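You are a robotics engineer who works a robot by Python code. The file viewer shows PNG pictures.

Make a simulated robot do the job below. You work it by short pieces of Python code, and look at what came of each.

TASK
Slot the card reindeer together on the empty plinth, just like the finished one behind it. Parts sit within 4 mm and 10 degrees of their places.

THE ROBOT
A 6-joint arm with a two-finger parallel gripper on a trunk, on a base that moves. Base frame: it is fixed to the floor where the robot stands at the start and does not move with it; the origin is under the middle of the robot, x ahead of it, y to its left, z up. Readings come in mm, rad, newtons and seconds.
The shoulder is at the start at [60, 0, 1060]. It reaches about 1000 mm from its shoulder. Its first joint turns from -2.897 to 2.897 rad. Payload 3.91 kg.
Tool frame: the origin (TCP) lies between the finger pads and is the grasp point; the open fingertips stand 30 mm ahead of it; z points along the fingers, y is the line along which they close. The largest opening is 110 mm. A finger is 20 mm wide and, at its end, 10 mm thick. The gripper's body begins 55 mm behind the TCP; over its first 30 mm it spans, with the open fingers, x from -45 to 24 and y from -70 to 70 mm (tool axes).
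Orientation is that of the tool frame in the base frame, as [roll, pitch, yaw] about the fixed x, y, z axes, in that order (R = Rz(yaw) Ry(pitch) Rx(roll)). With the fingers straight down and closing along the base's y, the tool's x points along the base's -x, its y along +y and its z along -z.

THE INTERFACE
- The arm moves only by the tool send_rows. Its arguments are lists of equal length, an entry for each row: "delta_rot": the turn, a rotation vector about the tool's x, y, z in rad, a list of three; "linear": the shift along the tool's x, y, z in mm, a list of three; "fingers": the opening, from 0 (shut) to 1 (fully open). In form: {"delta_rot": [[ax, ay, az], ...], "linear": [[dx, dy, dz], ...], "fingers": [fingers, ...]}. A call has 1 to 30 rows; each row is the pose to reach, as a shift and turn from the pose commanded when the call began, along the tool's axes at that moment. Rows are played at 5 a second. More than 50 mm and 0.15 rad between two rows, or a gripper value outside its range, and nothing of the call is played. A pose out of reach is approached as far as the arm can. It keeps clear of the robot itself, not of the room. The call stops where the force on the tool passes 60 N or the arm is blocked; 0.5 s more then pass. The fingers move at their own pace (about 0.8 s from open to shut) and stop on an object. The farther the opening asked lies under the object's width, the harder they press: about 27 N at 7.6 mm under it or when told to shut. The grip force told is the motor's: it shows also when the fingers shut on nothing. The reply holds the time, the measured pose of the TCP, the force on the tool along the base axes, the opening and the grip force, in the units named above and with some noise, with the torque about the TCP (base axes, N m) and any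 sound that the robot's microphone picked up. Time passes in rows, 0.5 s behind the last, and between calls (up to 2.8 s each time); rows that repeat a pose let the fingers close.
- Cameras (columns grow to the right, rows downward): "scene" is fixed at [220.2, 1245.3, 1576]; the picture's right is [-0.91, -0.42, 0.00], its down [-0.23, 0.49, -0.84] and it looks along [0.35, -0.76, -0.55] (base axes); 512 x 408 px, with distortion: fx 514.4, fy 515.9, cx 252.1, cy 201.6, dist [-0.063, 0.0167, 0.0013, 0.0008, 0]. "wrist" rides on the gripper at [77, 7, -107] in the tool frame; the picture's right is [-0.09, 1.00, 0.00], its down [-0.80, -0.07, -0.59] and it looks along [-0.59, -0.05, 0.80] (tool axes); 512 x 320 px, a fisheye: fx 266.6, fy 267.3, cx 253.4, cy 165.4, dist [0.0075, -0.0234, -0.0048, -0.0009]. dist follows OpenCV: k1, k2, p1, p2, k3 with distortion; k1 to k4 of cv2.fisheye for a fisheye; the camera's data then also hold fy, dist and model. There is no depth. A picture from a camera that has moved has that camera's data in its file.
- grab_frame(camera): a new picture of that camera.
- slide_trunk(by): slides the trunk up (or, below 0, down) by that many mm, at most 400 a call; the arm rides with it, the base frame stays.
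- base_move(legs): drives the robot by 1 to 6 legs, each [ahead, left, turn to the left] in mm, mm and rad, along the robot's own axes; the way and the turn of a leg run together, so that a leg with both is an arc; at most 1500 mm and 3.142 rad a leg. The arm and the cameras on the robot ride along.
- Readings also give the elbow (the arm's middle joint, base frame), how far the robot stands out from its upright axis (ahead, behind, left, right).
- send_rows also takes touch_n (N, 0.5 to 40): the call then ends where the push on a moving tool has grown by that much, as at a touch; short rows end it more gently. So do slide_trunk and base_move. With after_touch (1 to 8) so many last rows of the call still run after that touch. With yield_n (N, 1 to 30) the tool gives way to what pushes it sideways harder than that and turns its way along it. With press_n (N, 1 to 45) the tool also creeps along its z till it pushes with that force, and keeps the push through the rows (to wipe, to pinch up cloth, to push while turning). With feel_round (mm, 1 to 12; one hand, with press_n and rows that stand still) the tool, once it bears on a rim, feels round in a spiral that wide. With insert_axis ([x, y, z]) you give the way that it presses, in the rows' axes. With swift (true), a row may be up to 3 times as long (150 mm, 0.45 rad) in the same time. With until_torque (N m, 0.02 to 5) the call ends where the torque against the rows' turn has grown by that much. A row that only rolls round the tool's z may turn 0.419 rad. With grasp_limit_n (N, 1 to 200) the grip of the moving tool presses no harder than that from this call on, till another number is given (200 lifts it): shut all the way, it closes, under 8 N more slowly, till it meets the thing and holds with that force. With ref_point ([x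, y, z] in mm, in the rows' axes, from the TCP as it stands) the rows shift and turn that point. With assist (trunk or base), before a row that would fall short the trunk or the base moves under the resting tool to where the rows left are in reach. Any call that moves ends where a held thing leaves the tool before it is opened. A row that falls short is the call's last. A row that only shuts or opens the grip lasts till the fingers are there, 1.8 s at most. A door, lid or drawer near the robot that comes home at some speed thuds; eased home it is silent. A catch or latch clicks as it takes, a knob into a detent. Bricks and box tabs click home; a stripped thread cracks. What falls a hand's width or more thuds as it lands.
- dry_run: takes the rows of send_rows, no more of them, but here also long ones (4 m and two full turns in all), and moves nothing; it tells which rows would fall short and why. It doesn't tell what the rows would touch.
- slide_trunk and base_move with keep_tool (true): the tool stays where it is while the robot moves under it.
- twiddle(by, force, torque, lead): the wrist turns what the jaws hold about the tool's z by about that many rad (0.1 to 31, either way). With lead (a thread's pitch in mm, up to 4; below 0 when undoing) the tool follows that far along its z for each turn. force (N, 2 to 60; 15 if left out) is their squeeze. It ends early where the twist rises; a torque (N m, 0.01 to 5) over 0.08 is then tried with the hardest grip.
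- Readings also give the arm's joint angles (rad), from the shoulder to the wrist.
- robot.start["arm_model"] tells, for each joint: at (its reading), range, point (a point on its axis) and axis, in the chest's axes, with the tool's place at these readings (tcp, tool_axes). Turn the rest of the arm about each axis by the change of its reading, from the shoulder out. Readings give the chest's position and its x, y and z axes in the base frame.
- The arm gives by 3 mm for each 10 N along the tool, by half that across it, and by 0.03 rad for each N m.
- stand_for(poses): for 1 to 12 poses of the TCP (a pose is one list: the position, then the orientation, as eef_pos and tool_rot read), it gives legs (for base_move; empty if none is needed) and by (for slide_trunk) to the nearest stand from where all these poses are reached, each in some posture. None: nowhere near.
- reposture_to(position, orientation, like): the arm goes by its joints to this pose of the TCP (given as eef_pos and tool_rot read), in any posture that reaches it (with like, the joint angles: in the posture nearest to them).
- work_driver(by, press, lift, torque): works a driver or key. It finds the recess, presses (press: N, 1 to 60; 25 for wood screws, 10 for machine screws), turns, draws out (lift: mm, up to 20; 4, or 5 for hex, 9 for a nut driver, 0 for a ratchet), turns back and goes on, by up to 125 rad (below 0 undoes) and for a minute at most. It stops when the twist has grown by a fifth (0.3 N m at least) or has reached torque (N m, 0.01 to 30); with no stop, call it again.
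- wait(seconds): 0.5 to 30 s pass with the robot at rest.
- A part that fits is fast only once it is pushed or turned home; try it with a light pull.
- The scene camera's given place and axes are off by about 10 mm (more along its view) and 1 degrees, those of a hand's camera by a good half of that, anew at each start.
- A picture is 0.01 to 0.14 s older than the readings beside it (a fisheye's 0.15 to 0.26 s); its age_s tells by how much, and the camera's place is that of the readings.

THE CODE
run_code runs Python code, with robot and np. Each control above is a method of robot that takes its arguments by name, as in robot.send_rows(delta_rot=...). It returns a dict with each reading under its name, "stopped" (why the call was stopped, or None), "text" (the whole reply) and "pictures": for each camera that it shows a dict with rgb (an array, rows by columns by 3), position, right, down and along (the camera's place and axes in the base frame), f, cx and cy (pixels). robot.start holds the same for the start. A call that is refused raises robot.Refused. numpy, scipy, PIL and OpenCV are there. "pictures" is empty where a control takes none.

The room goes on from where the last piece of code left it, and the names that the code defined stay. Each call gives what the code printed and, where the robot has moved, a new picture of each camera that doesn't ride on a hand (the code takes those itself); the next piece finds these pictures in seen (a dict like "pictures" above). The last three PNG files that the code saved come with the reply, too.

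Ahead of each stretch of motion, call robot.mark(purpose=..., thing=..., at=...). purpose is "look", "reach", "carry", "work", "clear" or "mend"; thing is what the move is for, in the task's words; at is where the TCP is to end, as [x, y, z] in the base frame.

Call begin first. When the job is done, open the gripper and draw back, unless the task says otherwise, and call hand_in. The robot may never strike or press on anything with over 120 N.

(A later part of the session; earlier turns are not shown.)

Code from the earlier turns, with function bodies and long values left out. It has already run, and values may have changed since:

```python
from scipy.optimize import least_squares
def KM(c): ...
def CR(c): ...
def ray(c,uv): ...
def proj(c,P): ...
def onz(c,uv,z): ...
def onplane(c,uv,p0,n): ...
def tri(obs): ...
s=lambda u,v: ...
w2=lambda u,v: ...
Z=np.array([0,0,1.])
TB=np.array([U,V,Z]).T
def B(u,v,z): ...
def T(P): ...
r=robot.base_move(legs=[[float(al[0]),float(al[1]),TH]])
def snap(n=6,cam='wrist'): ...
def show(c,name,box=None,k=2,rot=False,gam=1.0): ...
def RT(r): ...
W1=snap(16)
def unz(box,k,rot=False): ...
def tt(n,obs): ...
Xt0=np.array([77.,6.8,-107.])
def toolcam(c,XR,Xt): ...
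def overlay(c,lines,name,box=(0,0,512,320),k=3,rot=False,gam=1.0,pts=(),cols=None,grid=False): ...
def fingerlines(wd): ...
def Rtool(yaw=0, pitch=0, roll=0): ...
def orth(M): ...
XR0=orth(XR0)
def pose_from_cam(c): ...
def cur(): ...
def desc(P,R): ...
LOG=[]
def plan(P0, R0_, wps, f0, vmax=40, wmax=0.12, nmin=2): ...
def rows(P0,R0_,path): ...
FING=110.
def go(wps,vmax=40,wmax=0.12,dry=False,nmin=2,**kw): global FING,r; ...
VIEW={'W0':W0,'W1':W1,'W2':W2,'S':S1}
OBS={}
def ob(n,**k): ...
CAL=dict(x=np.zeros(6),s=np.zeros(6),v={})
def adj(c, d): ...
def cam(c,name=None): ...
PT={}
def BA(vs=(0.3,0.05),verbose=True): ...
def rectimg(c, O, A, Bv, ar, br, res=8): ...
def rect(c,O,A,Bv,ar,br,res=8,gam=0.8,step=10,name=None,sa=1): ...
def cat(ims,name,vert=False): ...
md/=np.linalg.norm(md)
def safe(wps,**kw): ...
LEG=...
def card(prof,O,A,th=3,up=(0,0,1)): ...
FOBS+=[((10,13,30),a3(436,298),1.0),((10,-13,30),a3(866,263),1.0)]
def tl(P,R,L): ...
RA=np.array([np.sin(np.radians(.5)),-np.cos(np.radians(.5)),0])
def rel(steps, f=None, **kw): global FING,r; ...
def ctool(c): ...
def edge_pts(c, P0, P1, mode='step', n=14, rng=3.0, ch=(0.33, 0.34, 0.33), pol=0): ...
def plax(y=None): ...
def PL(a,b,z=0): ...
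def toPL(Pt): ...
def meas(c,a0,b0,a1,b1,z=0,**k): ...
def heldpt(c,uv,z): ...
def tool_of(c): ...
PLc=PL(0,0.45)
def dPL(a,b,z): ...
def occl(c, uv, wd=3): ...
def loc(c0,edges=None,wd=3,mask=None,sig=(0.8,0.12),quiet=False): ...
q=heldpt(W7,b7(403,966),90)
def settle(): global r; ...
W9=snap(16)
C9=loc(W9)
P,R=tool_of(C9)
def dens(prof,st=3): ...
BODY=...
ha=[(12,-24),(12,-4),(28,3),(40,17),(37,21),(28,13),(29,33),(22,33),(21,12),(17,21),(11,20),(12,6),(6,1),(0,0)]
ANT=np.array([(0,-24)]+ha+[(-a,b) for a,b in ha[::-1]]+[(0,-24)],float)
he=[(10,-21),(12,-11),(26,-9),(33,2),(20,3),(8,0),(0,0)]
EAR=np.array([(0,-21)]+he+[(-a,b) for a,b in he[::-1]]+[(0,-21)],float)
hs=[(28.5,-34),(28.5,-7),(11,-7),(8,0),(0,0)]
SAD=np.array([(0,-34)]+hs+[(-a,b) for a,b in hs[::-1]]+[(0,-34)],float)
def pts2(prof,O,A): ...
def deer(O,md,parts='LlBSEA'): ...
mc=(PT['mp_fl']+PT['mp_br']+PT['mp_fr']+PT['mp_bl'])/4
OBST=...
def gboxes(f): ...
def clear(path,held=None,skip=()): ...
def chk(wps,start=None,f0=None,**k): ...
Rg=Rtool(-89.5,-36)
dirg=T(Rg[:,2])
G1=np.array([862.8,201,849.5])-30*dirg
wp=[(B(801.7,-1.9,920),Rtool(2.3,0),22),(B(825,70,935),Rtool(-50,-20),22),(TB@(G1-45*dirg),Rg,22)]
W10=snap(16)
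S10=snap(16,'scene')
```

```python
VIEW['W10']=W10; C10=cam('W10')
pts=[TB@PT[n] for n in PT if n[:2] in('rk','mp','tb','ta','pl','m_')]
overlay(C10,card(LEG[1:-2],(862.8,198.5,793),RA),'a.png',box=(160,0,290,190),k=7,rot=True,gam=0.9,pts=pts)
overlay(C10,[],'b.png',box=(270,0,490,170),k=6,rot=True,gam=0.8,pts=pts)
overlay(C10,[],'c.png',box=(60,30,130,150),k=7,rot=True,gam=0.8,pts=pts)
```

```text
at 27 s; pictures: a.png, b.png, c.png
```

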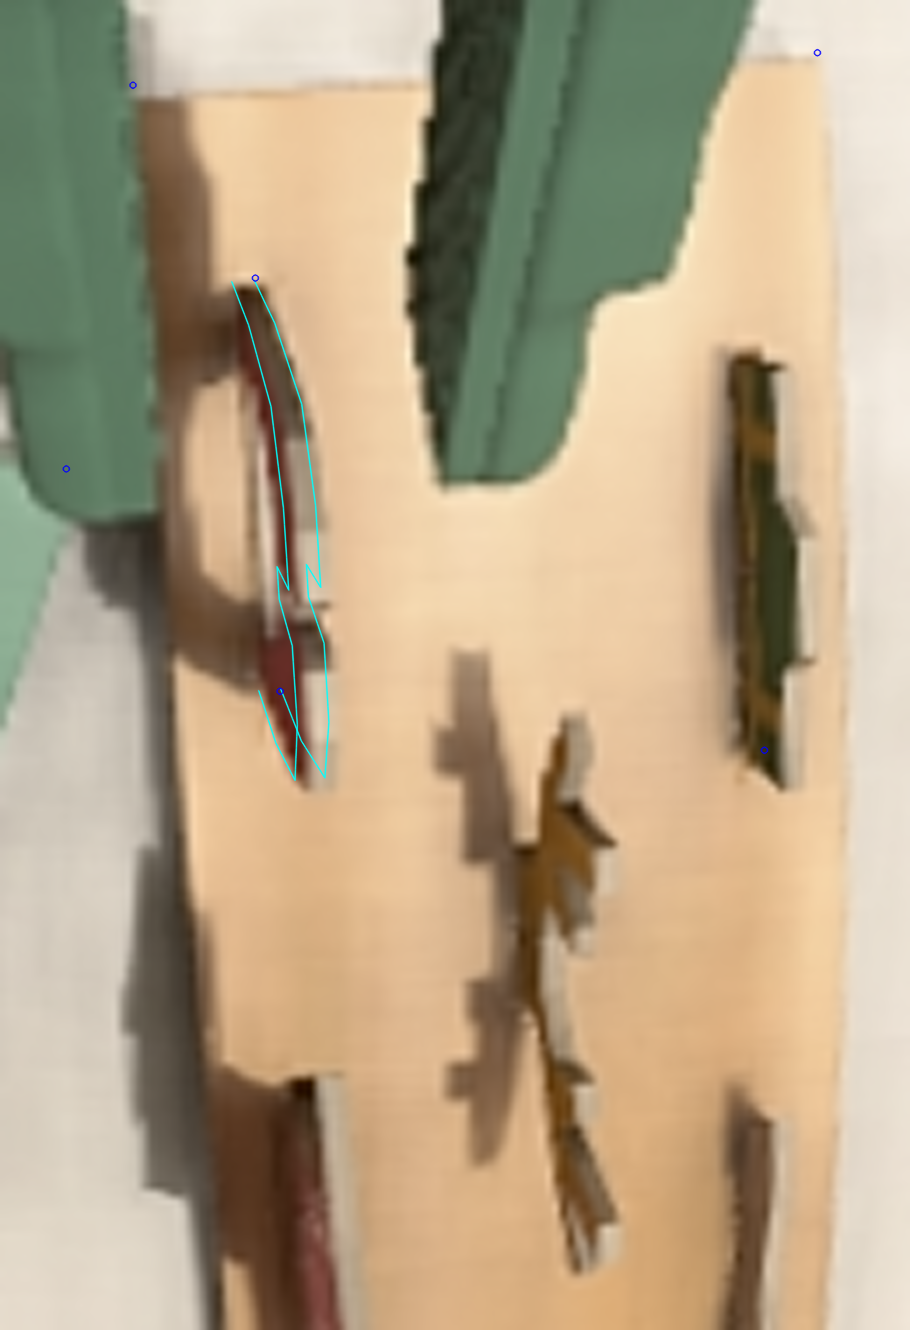

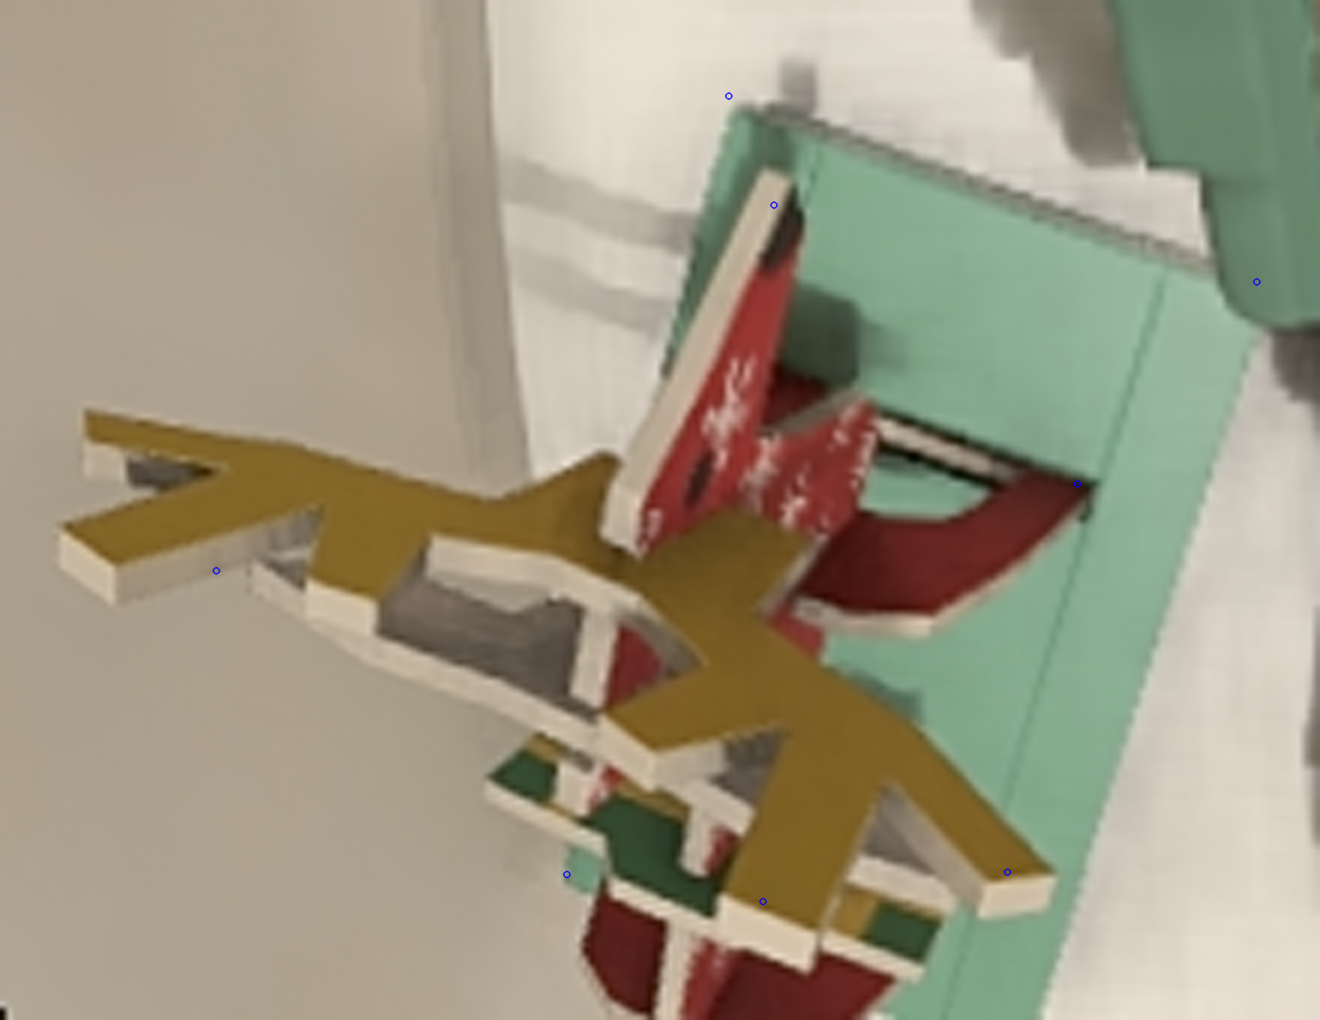

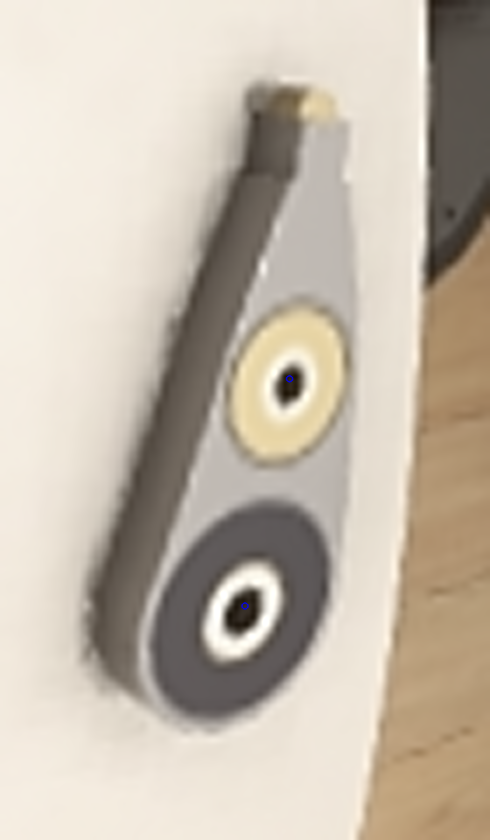

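```python
a10=unz((160,0,290,190),7,True); b10=unz((270,0,490,170),6,True); c10=unz((60,30,130,150),7,True)
ob('rk_fr',W10=a10(818,60)); ob('rk_l1r',W10=a10(262,289)); ob('mp_br',W10=b10(735,107)); ob('tape1',W10=c10(242,611)); ob('tape2',W10=c10(289,384))
ob('m_nose',W10=b10(787,220)); ob('mp_legf',W10=b10(1088,490))
for k in('m_antN','m_antO'): OBS[k].pop('S')
import inspect
def BA(vs=(0.7,0.12),verbose=True):
    names=[n for n in OBS if len(OBS[n])>1]; vn=[v for v in VIEW if v!='S']
    P0=np.array([PT[n] if n in PT else T(tri([(cam(v),uv) for v,uv in OBS[n].items()])[0]) for n in names])
    groups=['rk_',('pl_','mp_'),'tb_']
    idx={v:[i for i,n in enumerate(names) if v in OBS[n]] for v in VIEW}
    uv={v:np.array([OBS[names[i]][v] for i in idx[v]]) for v in VIEW}
    ctn=toolcam(W1,XR0,Xt0); gi=[[i for i,n in enumerate(names) if n.startswith(g)] for g in groups]
    def f(x,detail=False):
        dx=x[:6];ds=x[6:12];dv=x[12:12+6*len(vn)].reshape(-1,6);P=x[12+6*len(vn):].reshape(-1,3)
        res=[dx[:3]/4,dx[3:]/0.8,ds[:3]/12,ds[3:]/1.7]; det={}
        for v in VIEW:
            if v=='S': c=adj(VIEW[v],ds); sg=0.8
            else:
                d=dv[vn.index(v)]; c=adj(adj(VIEW[v],dx),d); sg=0.35; m={'W0':2,'W2':3,'W1':1.5}.get(v,1)
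                res+=[d[:3]/vs[0]/m,d[3:]/vs[1]/m]
            if len(idx[v])==0: continue
            e=proj(c,P[idx[v]]@TB.T)-uv[v]; res.append(e.ravel()/sg); det[v]=e
        c=adj(ctn,dx); fe=[proj(c,Q)[0]-u_ for Q,u_,sg in FOBS]; res+=[e/o[2] for e,o in zip(fe,FOBS)]
        for g in gi: z=P[g,2]; res.append((z-z.mean())/0.15)
        if detail: return det,fe
        return np.concatenate(res)
    x0=np.r_[CAL['x'],CAL['s'],np.concatenate([CAL['v'].get(v,np.zeros(6)) for v in vn]),P0.ravel()]
    sol=least_squares(f,x0,loss='soft_l1',f_scale=1.5); x=sol.x
    CAL['x']=x[:6];CAL['s']=x[6:12];CAL['v']=dict(zip(vn,x[12:12+6*len(vn)].reshape(-1,6)))
    P=x[12+6*len(vn):].reshape(-1,3); PT.update(zip(names,P)); det,fe=f(x,True)
    sd=np.sqrt(np.diag(np.linalg.inv(sol.jac.T@sol.jac)))
    print('x',CAL['x'],'sd',sd[:6],'\ns',CAL['s']); print('fingers',np.array(fe).ravel())
    for v in det: print(v,CAL['v'].get(v),'rms %.2f'%np.sqrt((det[v]**2).mean()))
    if verbose:
        for i,n in enumerate(names): print(n,P[i],' '.join('%s(%.1f,%.1f)'%(v,*det[v][idx[v].index(i)]) for v in OBS[n]))
BA()
C10=cam('W10'); P,R=tool_of(C10); print(desc(P,R))
```

```text
x [ 2.88 -1.37  0.55 -0.84 -0.13 -0.07] sd [0.51 0.48 1.14 0.2  0.18 0.21] 
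s [-2.68  7.28 -8.42 -1.3  -1.37 -0.14]
fingers [-0.27 -0.43  0.82  0.46 -0.89 -0.04 -0.87  2.21 -1.27 -0.28  0.99 -0.38]
W0 [ 0.03  0.21 -0.21 -0.12 -0.06 -0.03] rms 0.24
W1 [ 0.38 -0.09  0.69  0.04  0.06  0.09] rms 0.20
W2 [ 1.09 -0.78 -2.3  -0.1  -0.09  0.05] rms 0.18
S None rms 0.40
W3 [-0.11 -0.16  0.35  0.02 -0.03  0.02] rms 0.11
W7 [ 0.26 -0.01 -0.03 -0.02  0.07 -0.07] rms 0.16
W10 [ 0.18  0.58 -0.59 -0.01 -0.01  0.01] rms 0.13
rk_fl [777.97 422.94 793.09] W0(0.3,-0.3) W1(0.3,0.5) W2(-0.2,-0.1) S(-0.6,-0.2) W3(-0.1,0.1)
rk_fr [780.54 144.54 793.06] W1(-0.3,0.2) W2(-0.1,0.2) S(0.0,-0.0) W7(0.2,0.0) W10(-0.2,-0.2)
rk_br [875.88 144.54 793.12] W1(0.3,0.1) W2(-0.2,-0.1) W7(0.0,-0.0)
rk_l1l [860.83 227.61 793.17] W0(-0.3,-0.4) W1(0.3,0.0) W2(-0.1,-0.1) S(-0.2,0.6) W7(-0.2,0.1)
rk_l1r [860.86 171.12 793.11] W1(-0.3,-0.1) W2(0.0,-0.1) S(0.1,-0.1) W7(0.4,0.0) W10(0.2,0.1)
rk_l2r [826.01 355.51 793.12] W0(-0.5,0.1) W1(-0.2,-0.1) W2(0.4,0.0) S(-0.1,-1.5)
rk_l2l [824.22 411.71 793.2 ] W0(-0.1,-0.4) W2(-0.1,-0.4) S(0.3,0.6) W3(0.3,-0.1)
nose [860.12 260.95 849.39] W0(-0.1,0.1) W1(-0.3,-0.1) W2(0.2,0.0)
eye [858.72 282.51 856.8 ] W0(-0.0,-0.4) W1(-0.0,0.1) W2(-0.0,0.1)
fl1 [859.17 297.6  853.28] W0(-0.2,0.1) W1(0.1,-0.2) W2(0.0,0.1)
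fl2 [865.05 308.84 831.08] W1(-0.5,0.0) W2(0.3,-0.0)
fl3 [858.77 297.15 821.07] W1(0.0,-0.0) W2(-0.0,0.0)
fl4 [861.7  317.64 817.62] W1(0.4,-0.0) W2(-0.3,0.0)
fl5 [861.56 328.41 802.29] W1(-0.3,0.0) W2(0.2,-0.0)
fl6 [857.91 366.64 805.79] W1(-0.0,0.0) W2(0.0,-0.0)
rk_sadl [792.   243.35 793.12] W0(-0.1,0.1) W1(0.2,-0.3) W2(-0.1,0.2)
pl_fl [751.9  106.78 799.08] W1(-0.1,0.1) W2(0.4,0.0) S(-0.2,-0.8) W7(-0.1,-0.2)
pl_fr [758.13 -43.36 799.04] W0(0.3,0.4) W1(-0.2,-0.1) W2(-0.0,-0.3) S(0.4,-0.1) W7(-0.0,0.1)
pl_br [847.76 -39.62 799.06] W1(0.0,0.1) W2(-0.1,-0.2) S(-0.2,0.3) W7(-0.0,0.1)
pl_bl [841.09 109.92 799.1 ] W1(0.2,0.0) W2(0.2,-0.2) S(-0.2,-0.7) W7(-0.3,-0.1)
pl_sRf [772.62  -2.51 799.05] W0(-0.0,-0.1) W1(-0.2,0.0) W2(-0.1,0.0) S(-0.4,0.3) W7(0.1,0.1)
pl_sRb [829.62  -0.83 799.05] W1(-0.0,-0.1) W2(0.0,0.1) S(-0.1,0.1)
pl_sLf [769.62  67.62 799.08] W1(0.3,-0.2) W2(0.1,0.1) S(-0.0,0.3) W7(-0.2,-0.0)
pl_sLb [826.56  70.23 799.06] W2(0.0,-0.0) S(0.1,-0.0) W7(-0.0,0.0)
tb_plfl [752.99 104.71 775.24] W1(0.2,0.1) W2(-0.2,-0.0)
tb_c1 [631.24 -68.07 775.25] W0(0.0,-0.4) W1(-0.0,0.3) S(-0.2,-0.3)
tb_c2 [626.18 432.18 775.24] W0(0.0,0.1) S(0.1,0.5) W3(-0.0,0.0)
tape1 [680.92 286.57 792.79] W0(-0.3,0.1) W1(0.1,0.2) S(0.4,0.3) W3(-0.0,-0.1) W10(-0.2,0.1)
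tape2 [674.89 247.18 792.96] W0(0.1,0.2) W1(-0.1,-0.1) S(0.1,0.1) W3(-0.0,-0.1) W10(0.0,0.0)
mp_fl [940.79 333.58 799.03] W1(0.1,0.4) W2(0.1,-0.1) S(-0.6,-0.9) W3(-0.1,0.1) W7(0.0,0.0)
mp_br [969.53 162.1  799.04] W1(0.1,-0.0) W2(0.1,0.2) W10(-0.1,0.1)
mp_fr [886.94 194.24 798.99] W1(0.1,-0.2) W2(-0.6,0.3) S(0.1,0.2) W7(0.5,0.2)
mp_bl [1023.18  301.69  799.05] W2(-0.1,0.2) S(0.2,0.3) W3(-0.1,-0.1)
mp_legf [917.01 224.81 799.05] W1(-0.2,-0.2) W2(-0.2,-0.1) S(0.5,0.1) W7(0.2,-0.0) W10(0.3,-0.1)
m_tail [975.47 303.47 891.33] W0(0.2,0.1) W2(0.0,-0.0) S(0.2,-0.2) W7(-0.1,-0.0)
m_nose [923.3  170.25 907.78] W0(0.1,-0.1) W2(0.1,0.0) W10(-0.0,0.1)
m_antN [909.15 204.19 964.24] W0(0.1,0.4) W7(-0.0,-0.2)
m_antO [900.12 211.69 948.73] W0(0.1,0.4) W7(-0.1,-0.1)
tb_c3 [1025.49  433.97  775.25] W3(0.0,0.0) S(0.0,0.4)
P [865.21 157.53 910.71] yaw -89.29 pitch -36.12 roll 0.37
at 27 s; pictures: none, as the robot has not moved
```

```python
def go(wps,vmax=40,wmax=0.12,dry=False,nmin=2,start=None,hold=0,**kw):
    global FING,r
    P0,Rc=start or cur(); path=plan(P0,Rc,wps,FING,vmax,wmax,nmin); path+= [path[-1]]*hold; rw=rows(P0,Rc,path)
    t=robot.dry_run(**rw)['text']
    if dry or 'every row' not in t:
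        print('DRY',len(path),t); return
    r=robot.send_rows(**rw,**kw); FING=wps[-1][2]
    P1,R1=cur(); LOG.append((r,P1,R1))
    print('t',r['time'],'rows',len(path),'stopped',r['stopped'],'F',T(r['contact_force']),'tq',T(r['ft_torque']),'w',r['width'],r['grasp_force'])
    print(' aim ',desc(*wps[-1][:2])); print(' cam ',desc(P1,R1)); print(' read',desc(np.array(r['eef_pos']),RT(r)))
    return r
G1=np.array([862.35,201.5,849.5])-30*dirg
go([(TB@G1,Rg,21.5)],vmax=15,start=(P,R),hold=2)
W11=snap(16); C11=cam(W11)
L1=card(LEG[1:-2],(862.35,199.35,793.1),RA)
overlay(C11,L1,'a.png',box=(160,0,290,190),k=7,rot=True,gam=0.9,pts=[TB@PT[n] for n in PT if n[:2] in('rk',)])
show(W11,'w.png',k=2,rot=True,gam=0.8)
```

```text
t 28.6 rows 7 stopped None F [-0.12 -0.38 -0.1 ] tq [-0.01 -0.01  0.03] w 21.5 0.0
 aim  P [862.5  183.87 873.77] yaw -89.50 pitch -36.00 roll -0.00
 cam  P [862.29 184.04 873.66] yaw -89.49 pitch -35.69 roll -0.15
 read P [861.38 186.23 874.1 ] yaw -89.70 pitch -35.81 roll -0.15
at 29 s; pictures: scene, a.png, w.png
```

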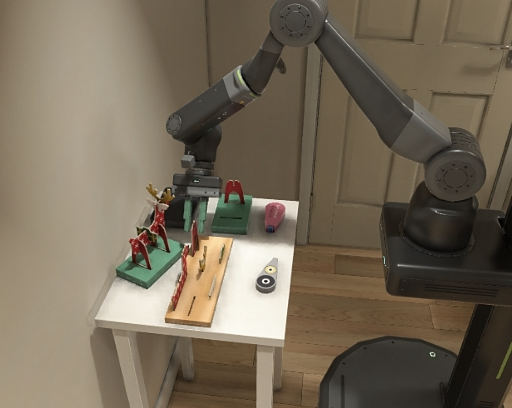

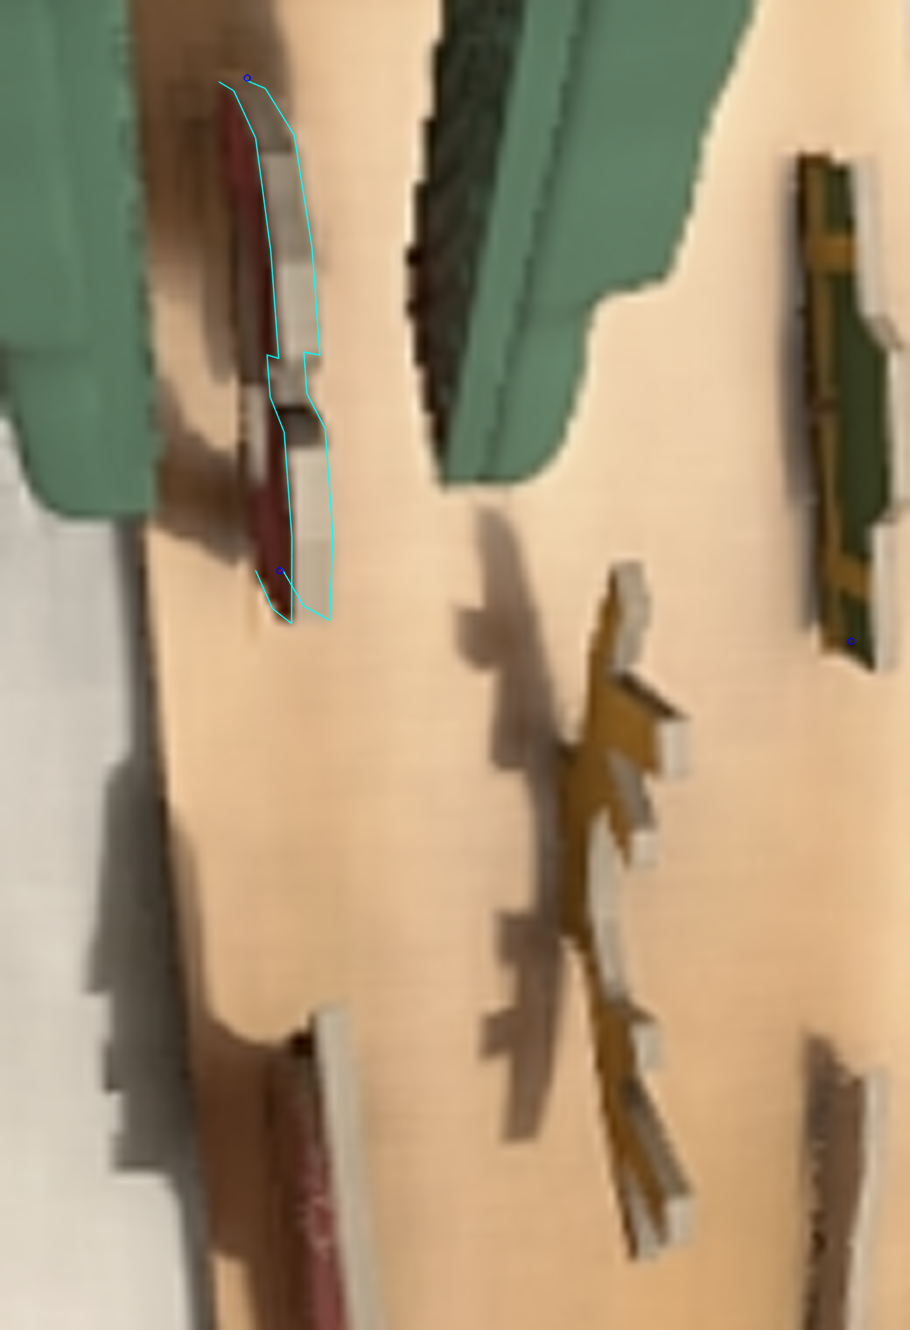

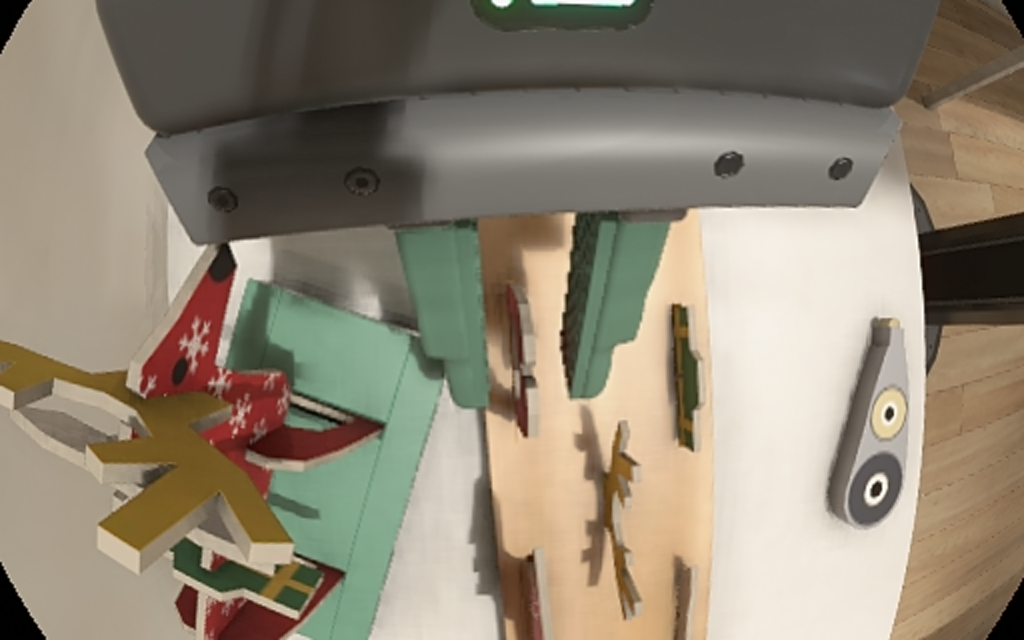

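```python
rel([(0,0,0),(0,0,0),(0,0,0)],f=0)
W12=snap(16); C12=cam(W12)
overlay(C12,L1,'a.png',box=(210,60,290,190),k=9,rot=True,gam=0.9,pts=[TB@PT[n] for n in PT if n[:2] in('rk',)])
# pose of the picture from fixed marks
def resect(c0,obs,sig=(0.7,0.12)):
    c1=cam(c0); Q=np.array([TB@(PT[n] if isinstance(n,str) else np.array(n,float)) for n,_ in obs]); uv=np.array([x for _,x in obs])
    f=lambda x: np.r_[(proj(adj(c1,x),Q)-uv).ravel()/0.35,x[:3]/sig[0],x[3:]/sig[1]]
    d=least_squares(f,np.zeros(6),loss='soft_l1').x; print('resect',d,(proj(adj(c1,d),Q)-uv).ravel()); return adj(c1,d)
overlay(C12,[],'b.png',box=(270,40,420,190),k=6,rot=True,gam=0.8,pts=[TB@PT[n] for n in PT if n[:2] in('mp',)])
overlay(C12,[],'c.png',box=(45,45,115,170),k=7,rot=True,gam=0.8,pts=[TB@PT[n] for n in PT if n[:2] in('ta',)])
```

```text
t 29.8 stopped None F [-0.16  0.16  0.6 ] tq [ 0.   -0.02 -0.02] w 2.3 27.1
 cam  P [862.18 183.75 873.97] yaw -89.52 pitch -35.70 roll -0.09
 read P [861.26 185.85 874.4 ] yaw -89.70 pitch -35.81 roll -0.03
 > mean force: [0.07, 0.08, -0.11]
at 30 s; pictures: scene, a.png, b.png, c.png
```

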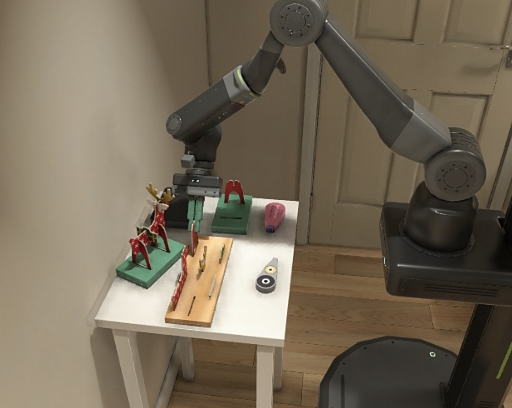

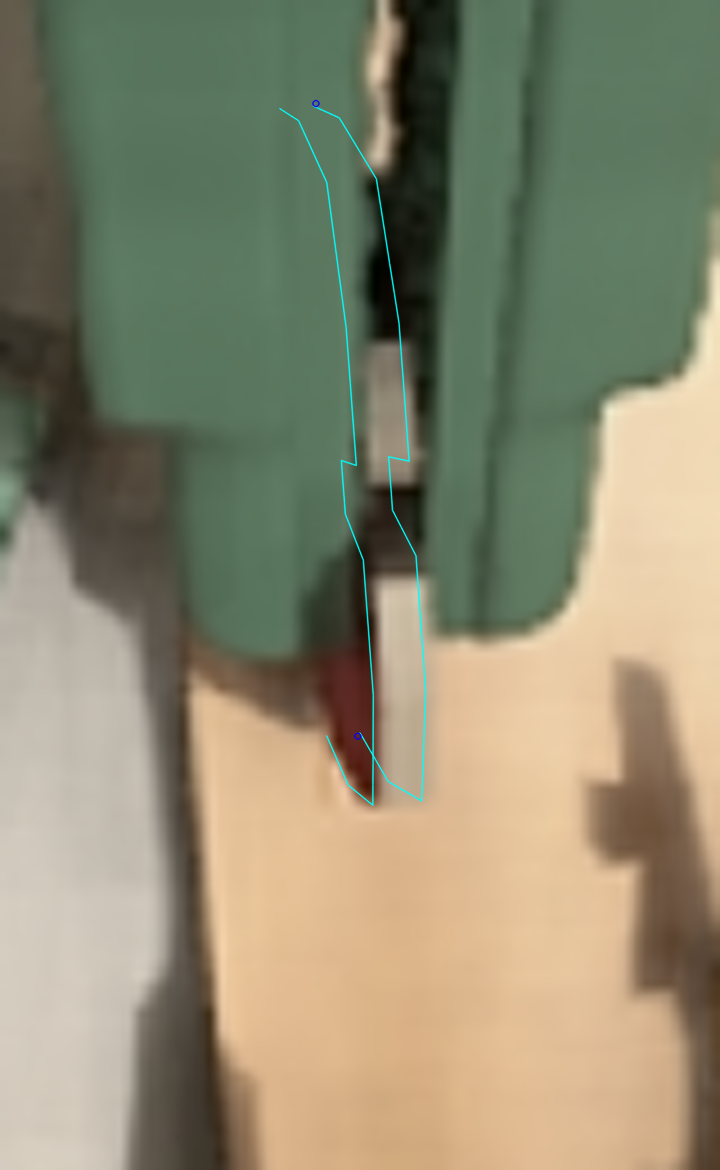

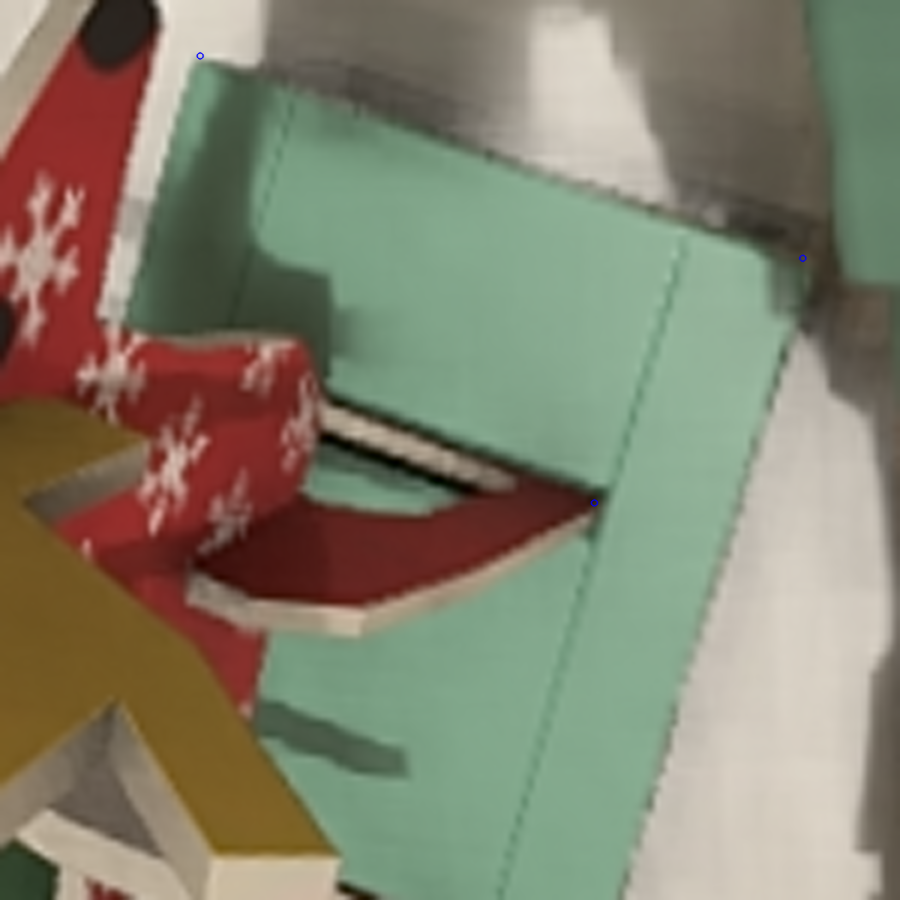

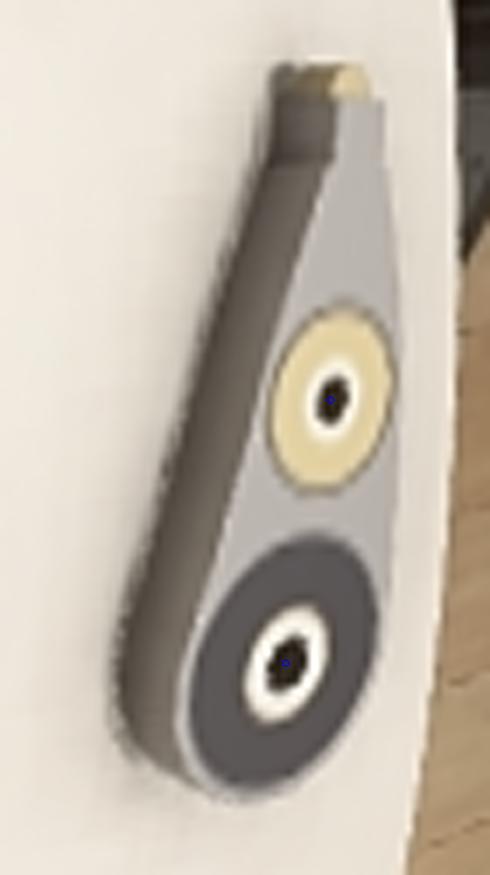

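```python
C12=resect(W12,[('tape1',unz((45,45,115,170),7,True)(286,664)),('tape2',unz((45,45,115,170),7,True)(332,399)),('mp_br',unz((270,40,420,190),6,True)(200,60)),('mp_legf',unz((270,40,420,190),6,True)(598,505))])
P,R=tool_of(C12); print(desc(P,R))
print('foot',T(onz(C11,a10(238,83),793.1)),'top',[T(onz(C12,unz((210,60,290,190),9,True)(*x),870.1)) for x in[(390,340),(392,485),(403,577)]])
# leg frame in the tool: origin = middle of the foot's lower edge
legO=np.array([862.35,199.7,782.1]); HO=(TB@legO-P)@R; HA=(TB@RA)@R; HU=Z@R; print(HO,HA,HU)
heldleg=HO+dens(LEG)[:,:1]*HA+(dens(LEG)[:,1:]+11)*HU
def place_pose(O,A,HO,HA,HU,up=Z):
    Mw=np.array([TB@A,np.cross(TB@up,TB@A),TB@up]).T; Mt=np.array([HA,np.cross(HU,HA),HU]).T
    Rn=orth(Mw@Mt.T); return TB@O-Rn@HO,Rn
PLc=np.mean([PT[k] for k in('pl_fl','pl_fr','pl_br','pl_bl')],0); PLc=PL(0,0.45); print(PLc)
e1,e2=plax(); Pp,Rp=place_pose(PL(0,35,9),e1,HO,HA,HU); print(desc(Pp,Rp))
wp=[(P+12*Z,R,0),(P+38*Z,R,0),(B(846,128,920),Rtool(-50,-36),0),(Pp+B(4,8,8),Rtool(-6,-36),0),(Pp,Rp,0)]
del OBST['leg1']; chk(wp,start=(P,R),held=heldleg)
go(wp,dry=True)
```

```text
resect [ 0.26  0.33 -0.03 -0.01  0.    0.08] [-0.1   0.08  0.08 -0.24 -0.22  0.24  0.28 -0.05]
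P [862.43 183.4  873.99] yaw -89.57 pitch -35.70 roll -0.09
foot [861.9  171.68 793.1 ] top [array([861.74, 189.41, 870.1 ]), array([862.16, 197.6 , 870.1 ]), array([861.87, 202.87, 870.1 ])]
[-40.39  -0.09  84.14] [-0.81  0.   -0.58] [ 0.58  0.   -0.81]
[799.7   33.88 799.07]
P [814.59  69.44 899.97] yaw 2.23 pitch -35.70 roll -0.09
clear: wall-palm 0.0@30, model-palm 19.8@0, ant-held 24.3@9, body-held 30.3@3 of 45
DRY 16 every row is in reach
at 30 s; pictures: scene
```

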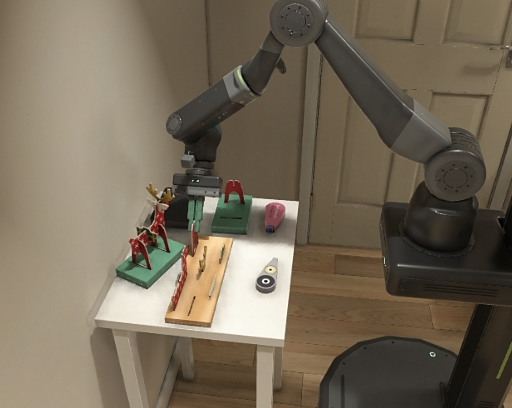

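```python
def gboxes(f):
    return {'fing':[((-10,f/2,12),(10,f/2+10,30)),((-10,-f/2-10,12),(10,-f/2,30)),((-10,f/2,-55),(10,f/2+16,12)),((-10,-f/2-16,-55),(10,-f/2,12))],
      'palm':[((-45,-70,-85),(24,70,-55)),((-50,-70,-135),(40,70,-85)),((-42,-50,-245),(42,50,-135))],'cam':[((45,-20,-150),(105,35,-92))]}
wp=[(P+12*Z,R,0),(P+40*Z,R,0),(B(826,135,922),Rtool(-60,-36),0),(Pp+B(0,10,10),Rtool(-8,-36),0),(Pp,Rp,0)]
chk(wp,start=(P,R),held=heldleg)
robot.mark(purpose='carry',thing='second leg piece',at=(Pp-23*Z).tolist())
go(wp,start=(P,R),vmax=30,hold=2)
W13=snap(16); show(W13,'w.png',k=3,rot=True,gam=0.8)
```

```text
clear: ant-held 19.3@8, model-palm 19.7@0, sad-held 25.6@16, wall-palm 26.5@35, body-held 30.4@3 of 46
t 33.5 rows 18 stopped None F [ 1.12  0.9  -0.1 ] tq [-0.03  0.02 -0.02] w 2.3 27.2
 aim  P [814.59  69.44 899.97] yaw 2.23 pitch -35.70 roll -0.09
 cam  P [814.28  70.49 898.97] yaw 2.25 pitch -35.33 roll -0.08
 read P [814.07  70.91 899.1 ] yaw 2.27 pitch -35.47 roll -0.26
at 34 s; pictures: scene, w.png
```

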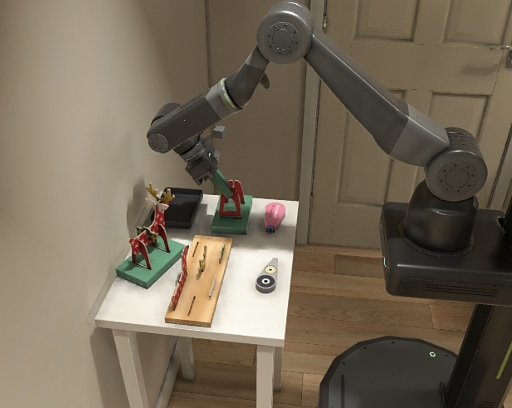

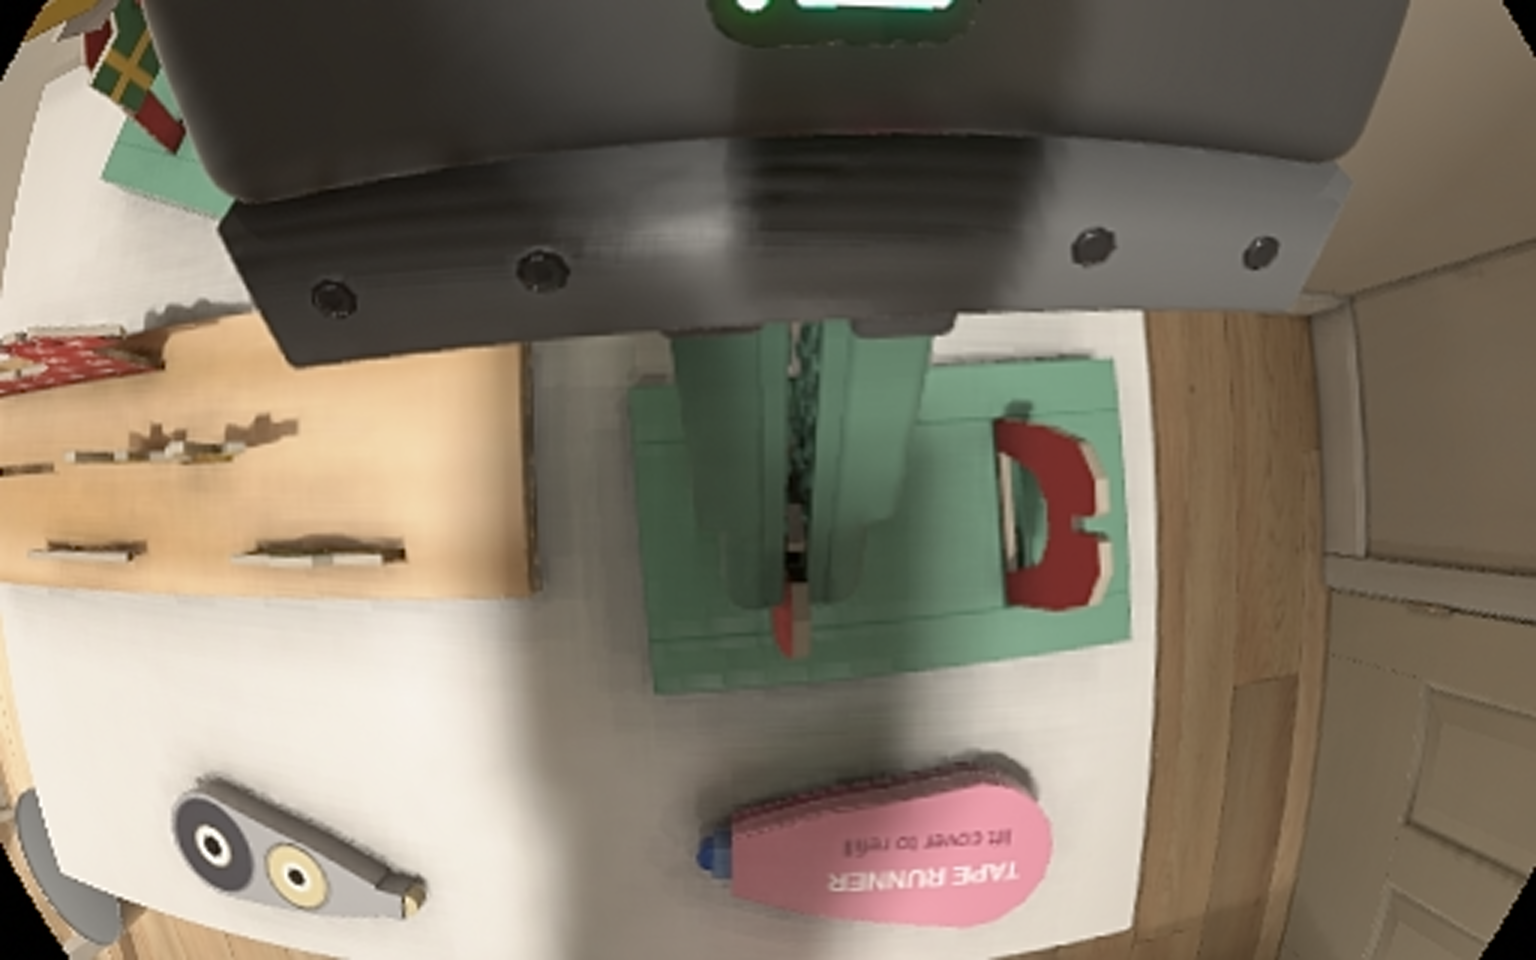

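```python
E13=[((45,-10),(45,-72),'step'),((-45,72),(-45,-72),'step'),((-42,75),(42,75),'step'),((-42,-75),(42,-75),'step'),
     ((28.7,-8),(28.7,-28),'line'),((-28.7,22),(-28.7,-28),'line'),((-28.7,45),(-28.7,72),'line'),((28.7,60),(28.7,72),'line'),((28.7,-58),(28.7,-72),'line')]
C13=loc(W13,E13); P,R=tool_of(C13); print(desc(P,R))
def legrep(P,R):
    o=[toPL(T(P+R@(HO+a*HA))) for a in(-28,0,28)]; print('foot',*o); return o[1]
ft=legrep(P,R)
def pllines():
    return [[TB@PL(a,b) for a,b in[(45,75),(45,-75),(-45,-75),(-45,75),(45,75)]]]+[[TB@PL(a,75),TB@PL(a,-75)] for a in(-28.7,28.7)]
overlay(C13,pllines()+card(LEG[1:-2],PL(0,-35,-3),e1),'a.png',box=(125,80,315,210),k=7,rot=True,gam=0.7)
rect(C13,PL(0,-33.5,0),e1,Z,(-35,35),(-5,80),9,gam=0.7,step=5,name='b.png')
overlay(C13,[],'c.png',box=(210,60,290,190),k=9,rot=True,gam=0.6)
```

```text
loc [ 0.9   0.51  2.05 -0.01  0.02  0.09] n [13, 14, 13, 3, 13, 6, 1, 6] med [ 0.09  0.02 -0.01  0.   -0.19 -0.04 -0.09  0.06]
P [814.89  71.29 896.89] yaw 2.20 pitch -35.32 roll -0.09
foot [-27.01  36.86   5.63] [ 0.99 36.84  5.82] [28.99 36.83  6.01]
at 34 s; pictures: a.png, b.png, c.png
```

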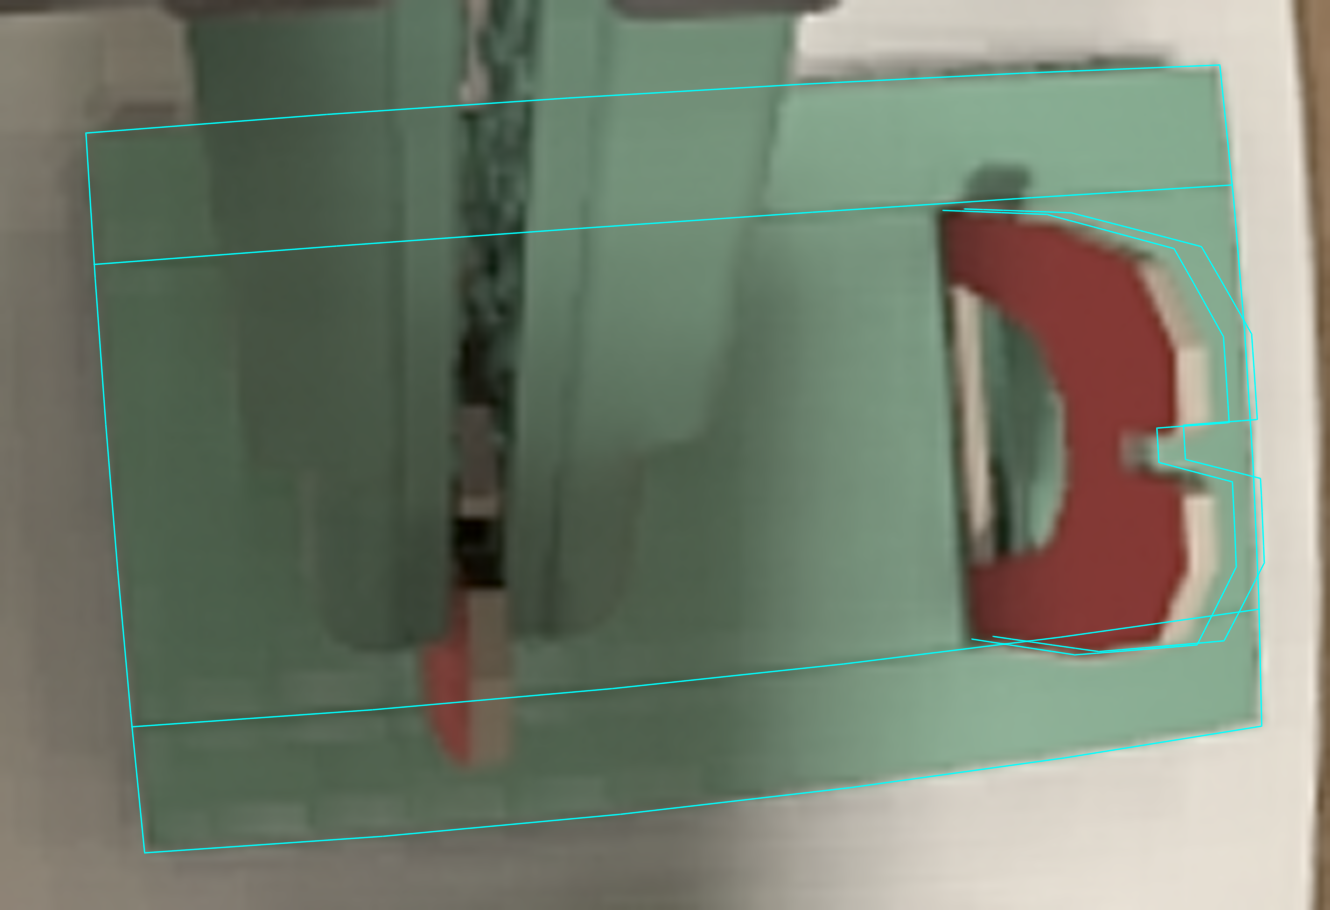

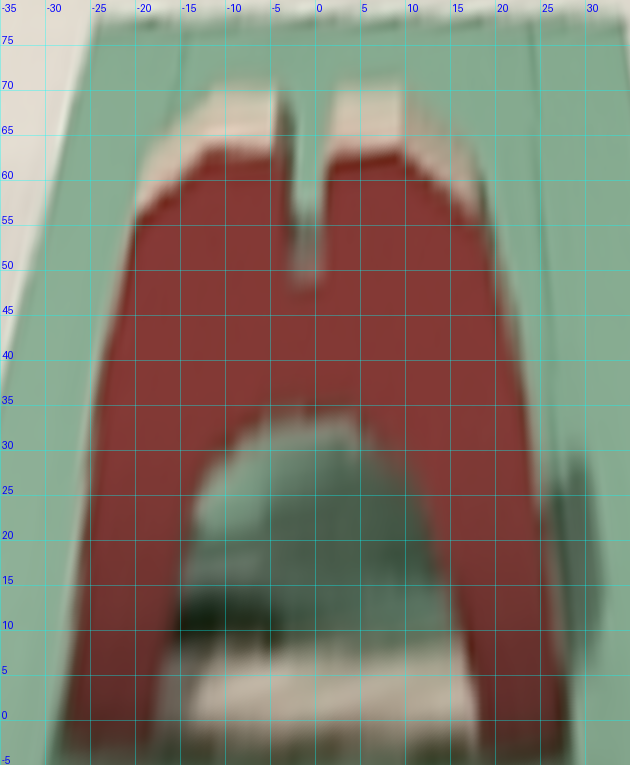

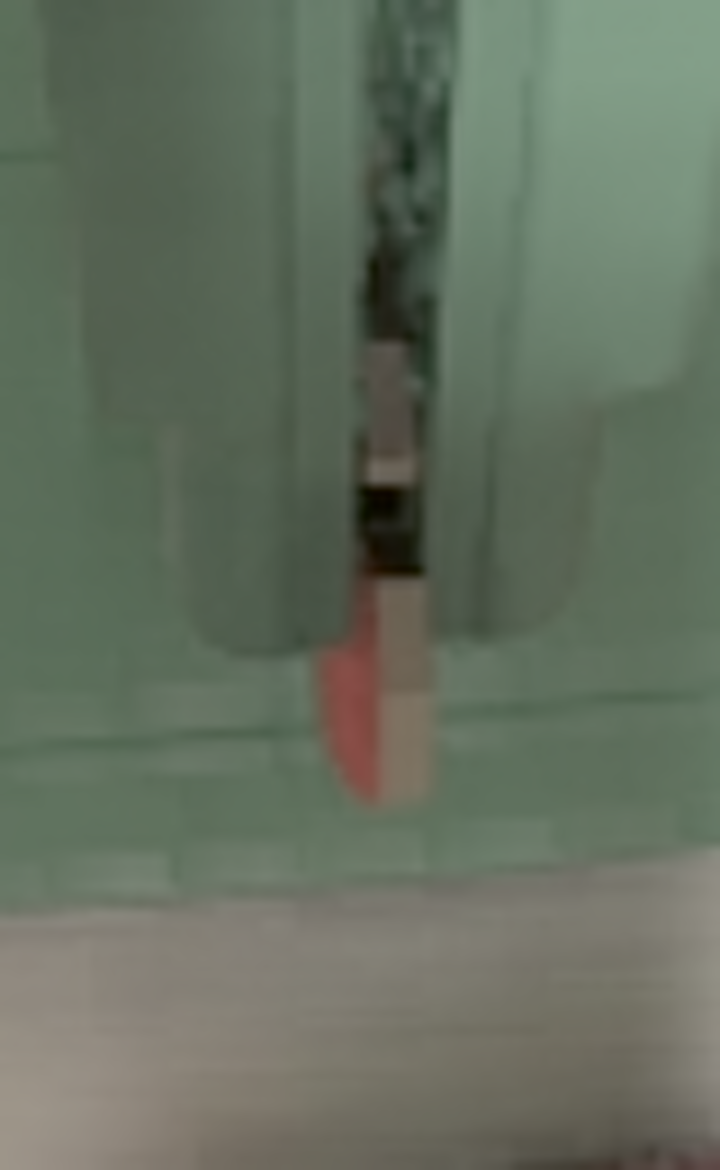

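```python
Pp,Rp=place_pose(PL(0.25,35.5,3),e1,HO,HA,HU)
go([(Pp,Rp,0)],start=(P,R),hold=2)
W14=snap(16); C14=loc(W14,E13); P,R=tool_of(C14); print(desc(P,R)); ft=legrep(P,R)
```

```text
t 34.4 rows 4 stopped None F [ 0.79 -0.14 -0.1 ] tq [ 0.03  0.01 -0.01] w 2.3 27.1
 aim  P [814.81  69.95 893.97] yaw 2.23 pitch -35.70 roll -0.09
 cam  P [814.5   67.64 896.57] yaw 2.16 pitch -35.95 roll -0.04
 read P [814.37  68.2  896.3 ] yaw 2.15 pitch -35.98 roll -0.09
loc [ 1.78  0.99  1.26 -0.01  0.04  0.03] n [13, 14, 13, 2, 12, 6, 2, 6] med [ 0.04 -0.1   0.08  0.17 -0.08  0.15 -0.44  0.23]
P [815.59  69.37 895.23] yaw 2.16 pitch -35.94 roll -0.07
foot [-27.39  34.91   4.46] [ 0.61 34.87  4.34] [28.61 34.84  4.22]
at 34 s; pictures: scene
```

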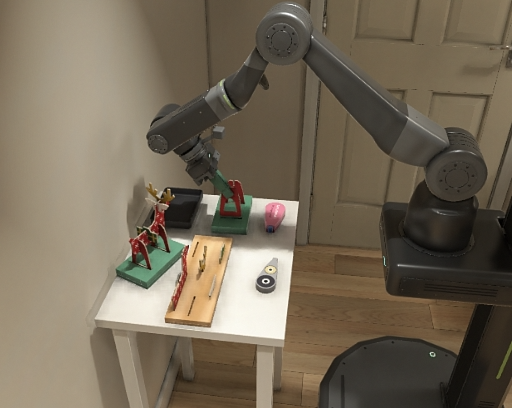

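```python
d0=dPL(-0.45,0,0)
steps=[d0+[0,0,-z] for z in np.arange(1,23,1.75)]
rel(steps,touch_n=4)
W15=snap(16); C15=loc(W15,E13); P,R=tool_of(C15); print(desc(P,R)); ft=legrep(P,R)
overlay(C15,pllines(),'a.png',box=(115,80,315,210),k=7,rot=True,gam=0.7)
```

```text
t 37.7 stopped stopped in row 13: the force on the tool changed by as much as was asked; the commanded pose now lies on the row's line, as far along as the tool got F [ 1.01  0.21 -0.4 ] tq [-0.02  0.02  0.01] w 2.3 26.9
 cam  P [814.72  67.95 875.87] yaw 2.21 pitch -35.99 roll -0.04
 read P [814.03  69.46 875.9 ] yaw 2.15 pitch -35.98 roll -0.15
 > stopped in row 13: the force on the tool changed by as much as was asked; the commanded pose now lies on the row's line, as far along as the tool got
loc [1.5  0.04 1.   0.01 0.03 0.03] n [14, 14, 13, 4, 14, 6, 3, 6] med [ 0.   -0.19  0.08  0.16 -0.13  0.04 -0.1   0.16]
P [814.82  69.43 874.79] yaw 2.20 pitch -35.99 roll -0.06
foot [-28.24  34.95 -15.94] [ -0.24  34.94 -16.09] [ 27.76  34.93 -16.23]
at 38 s; pictures: scene, a.png
```

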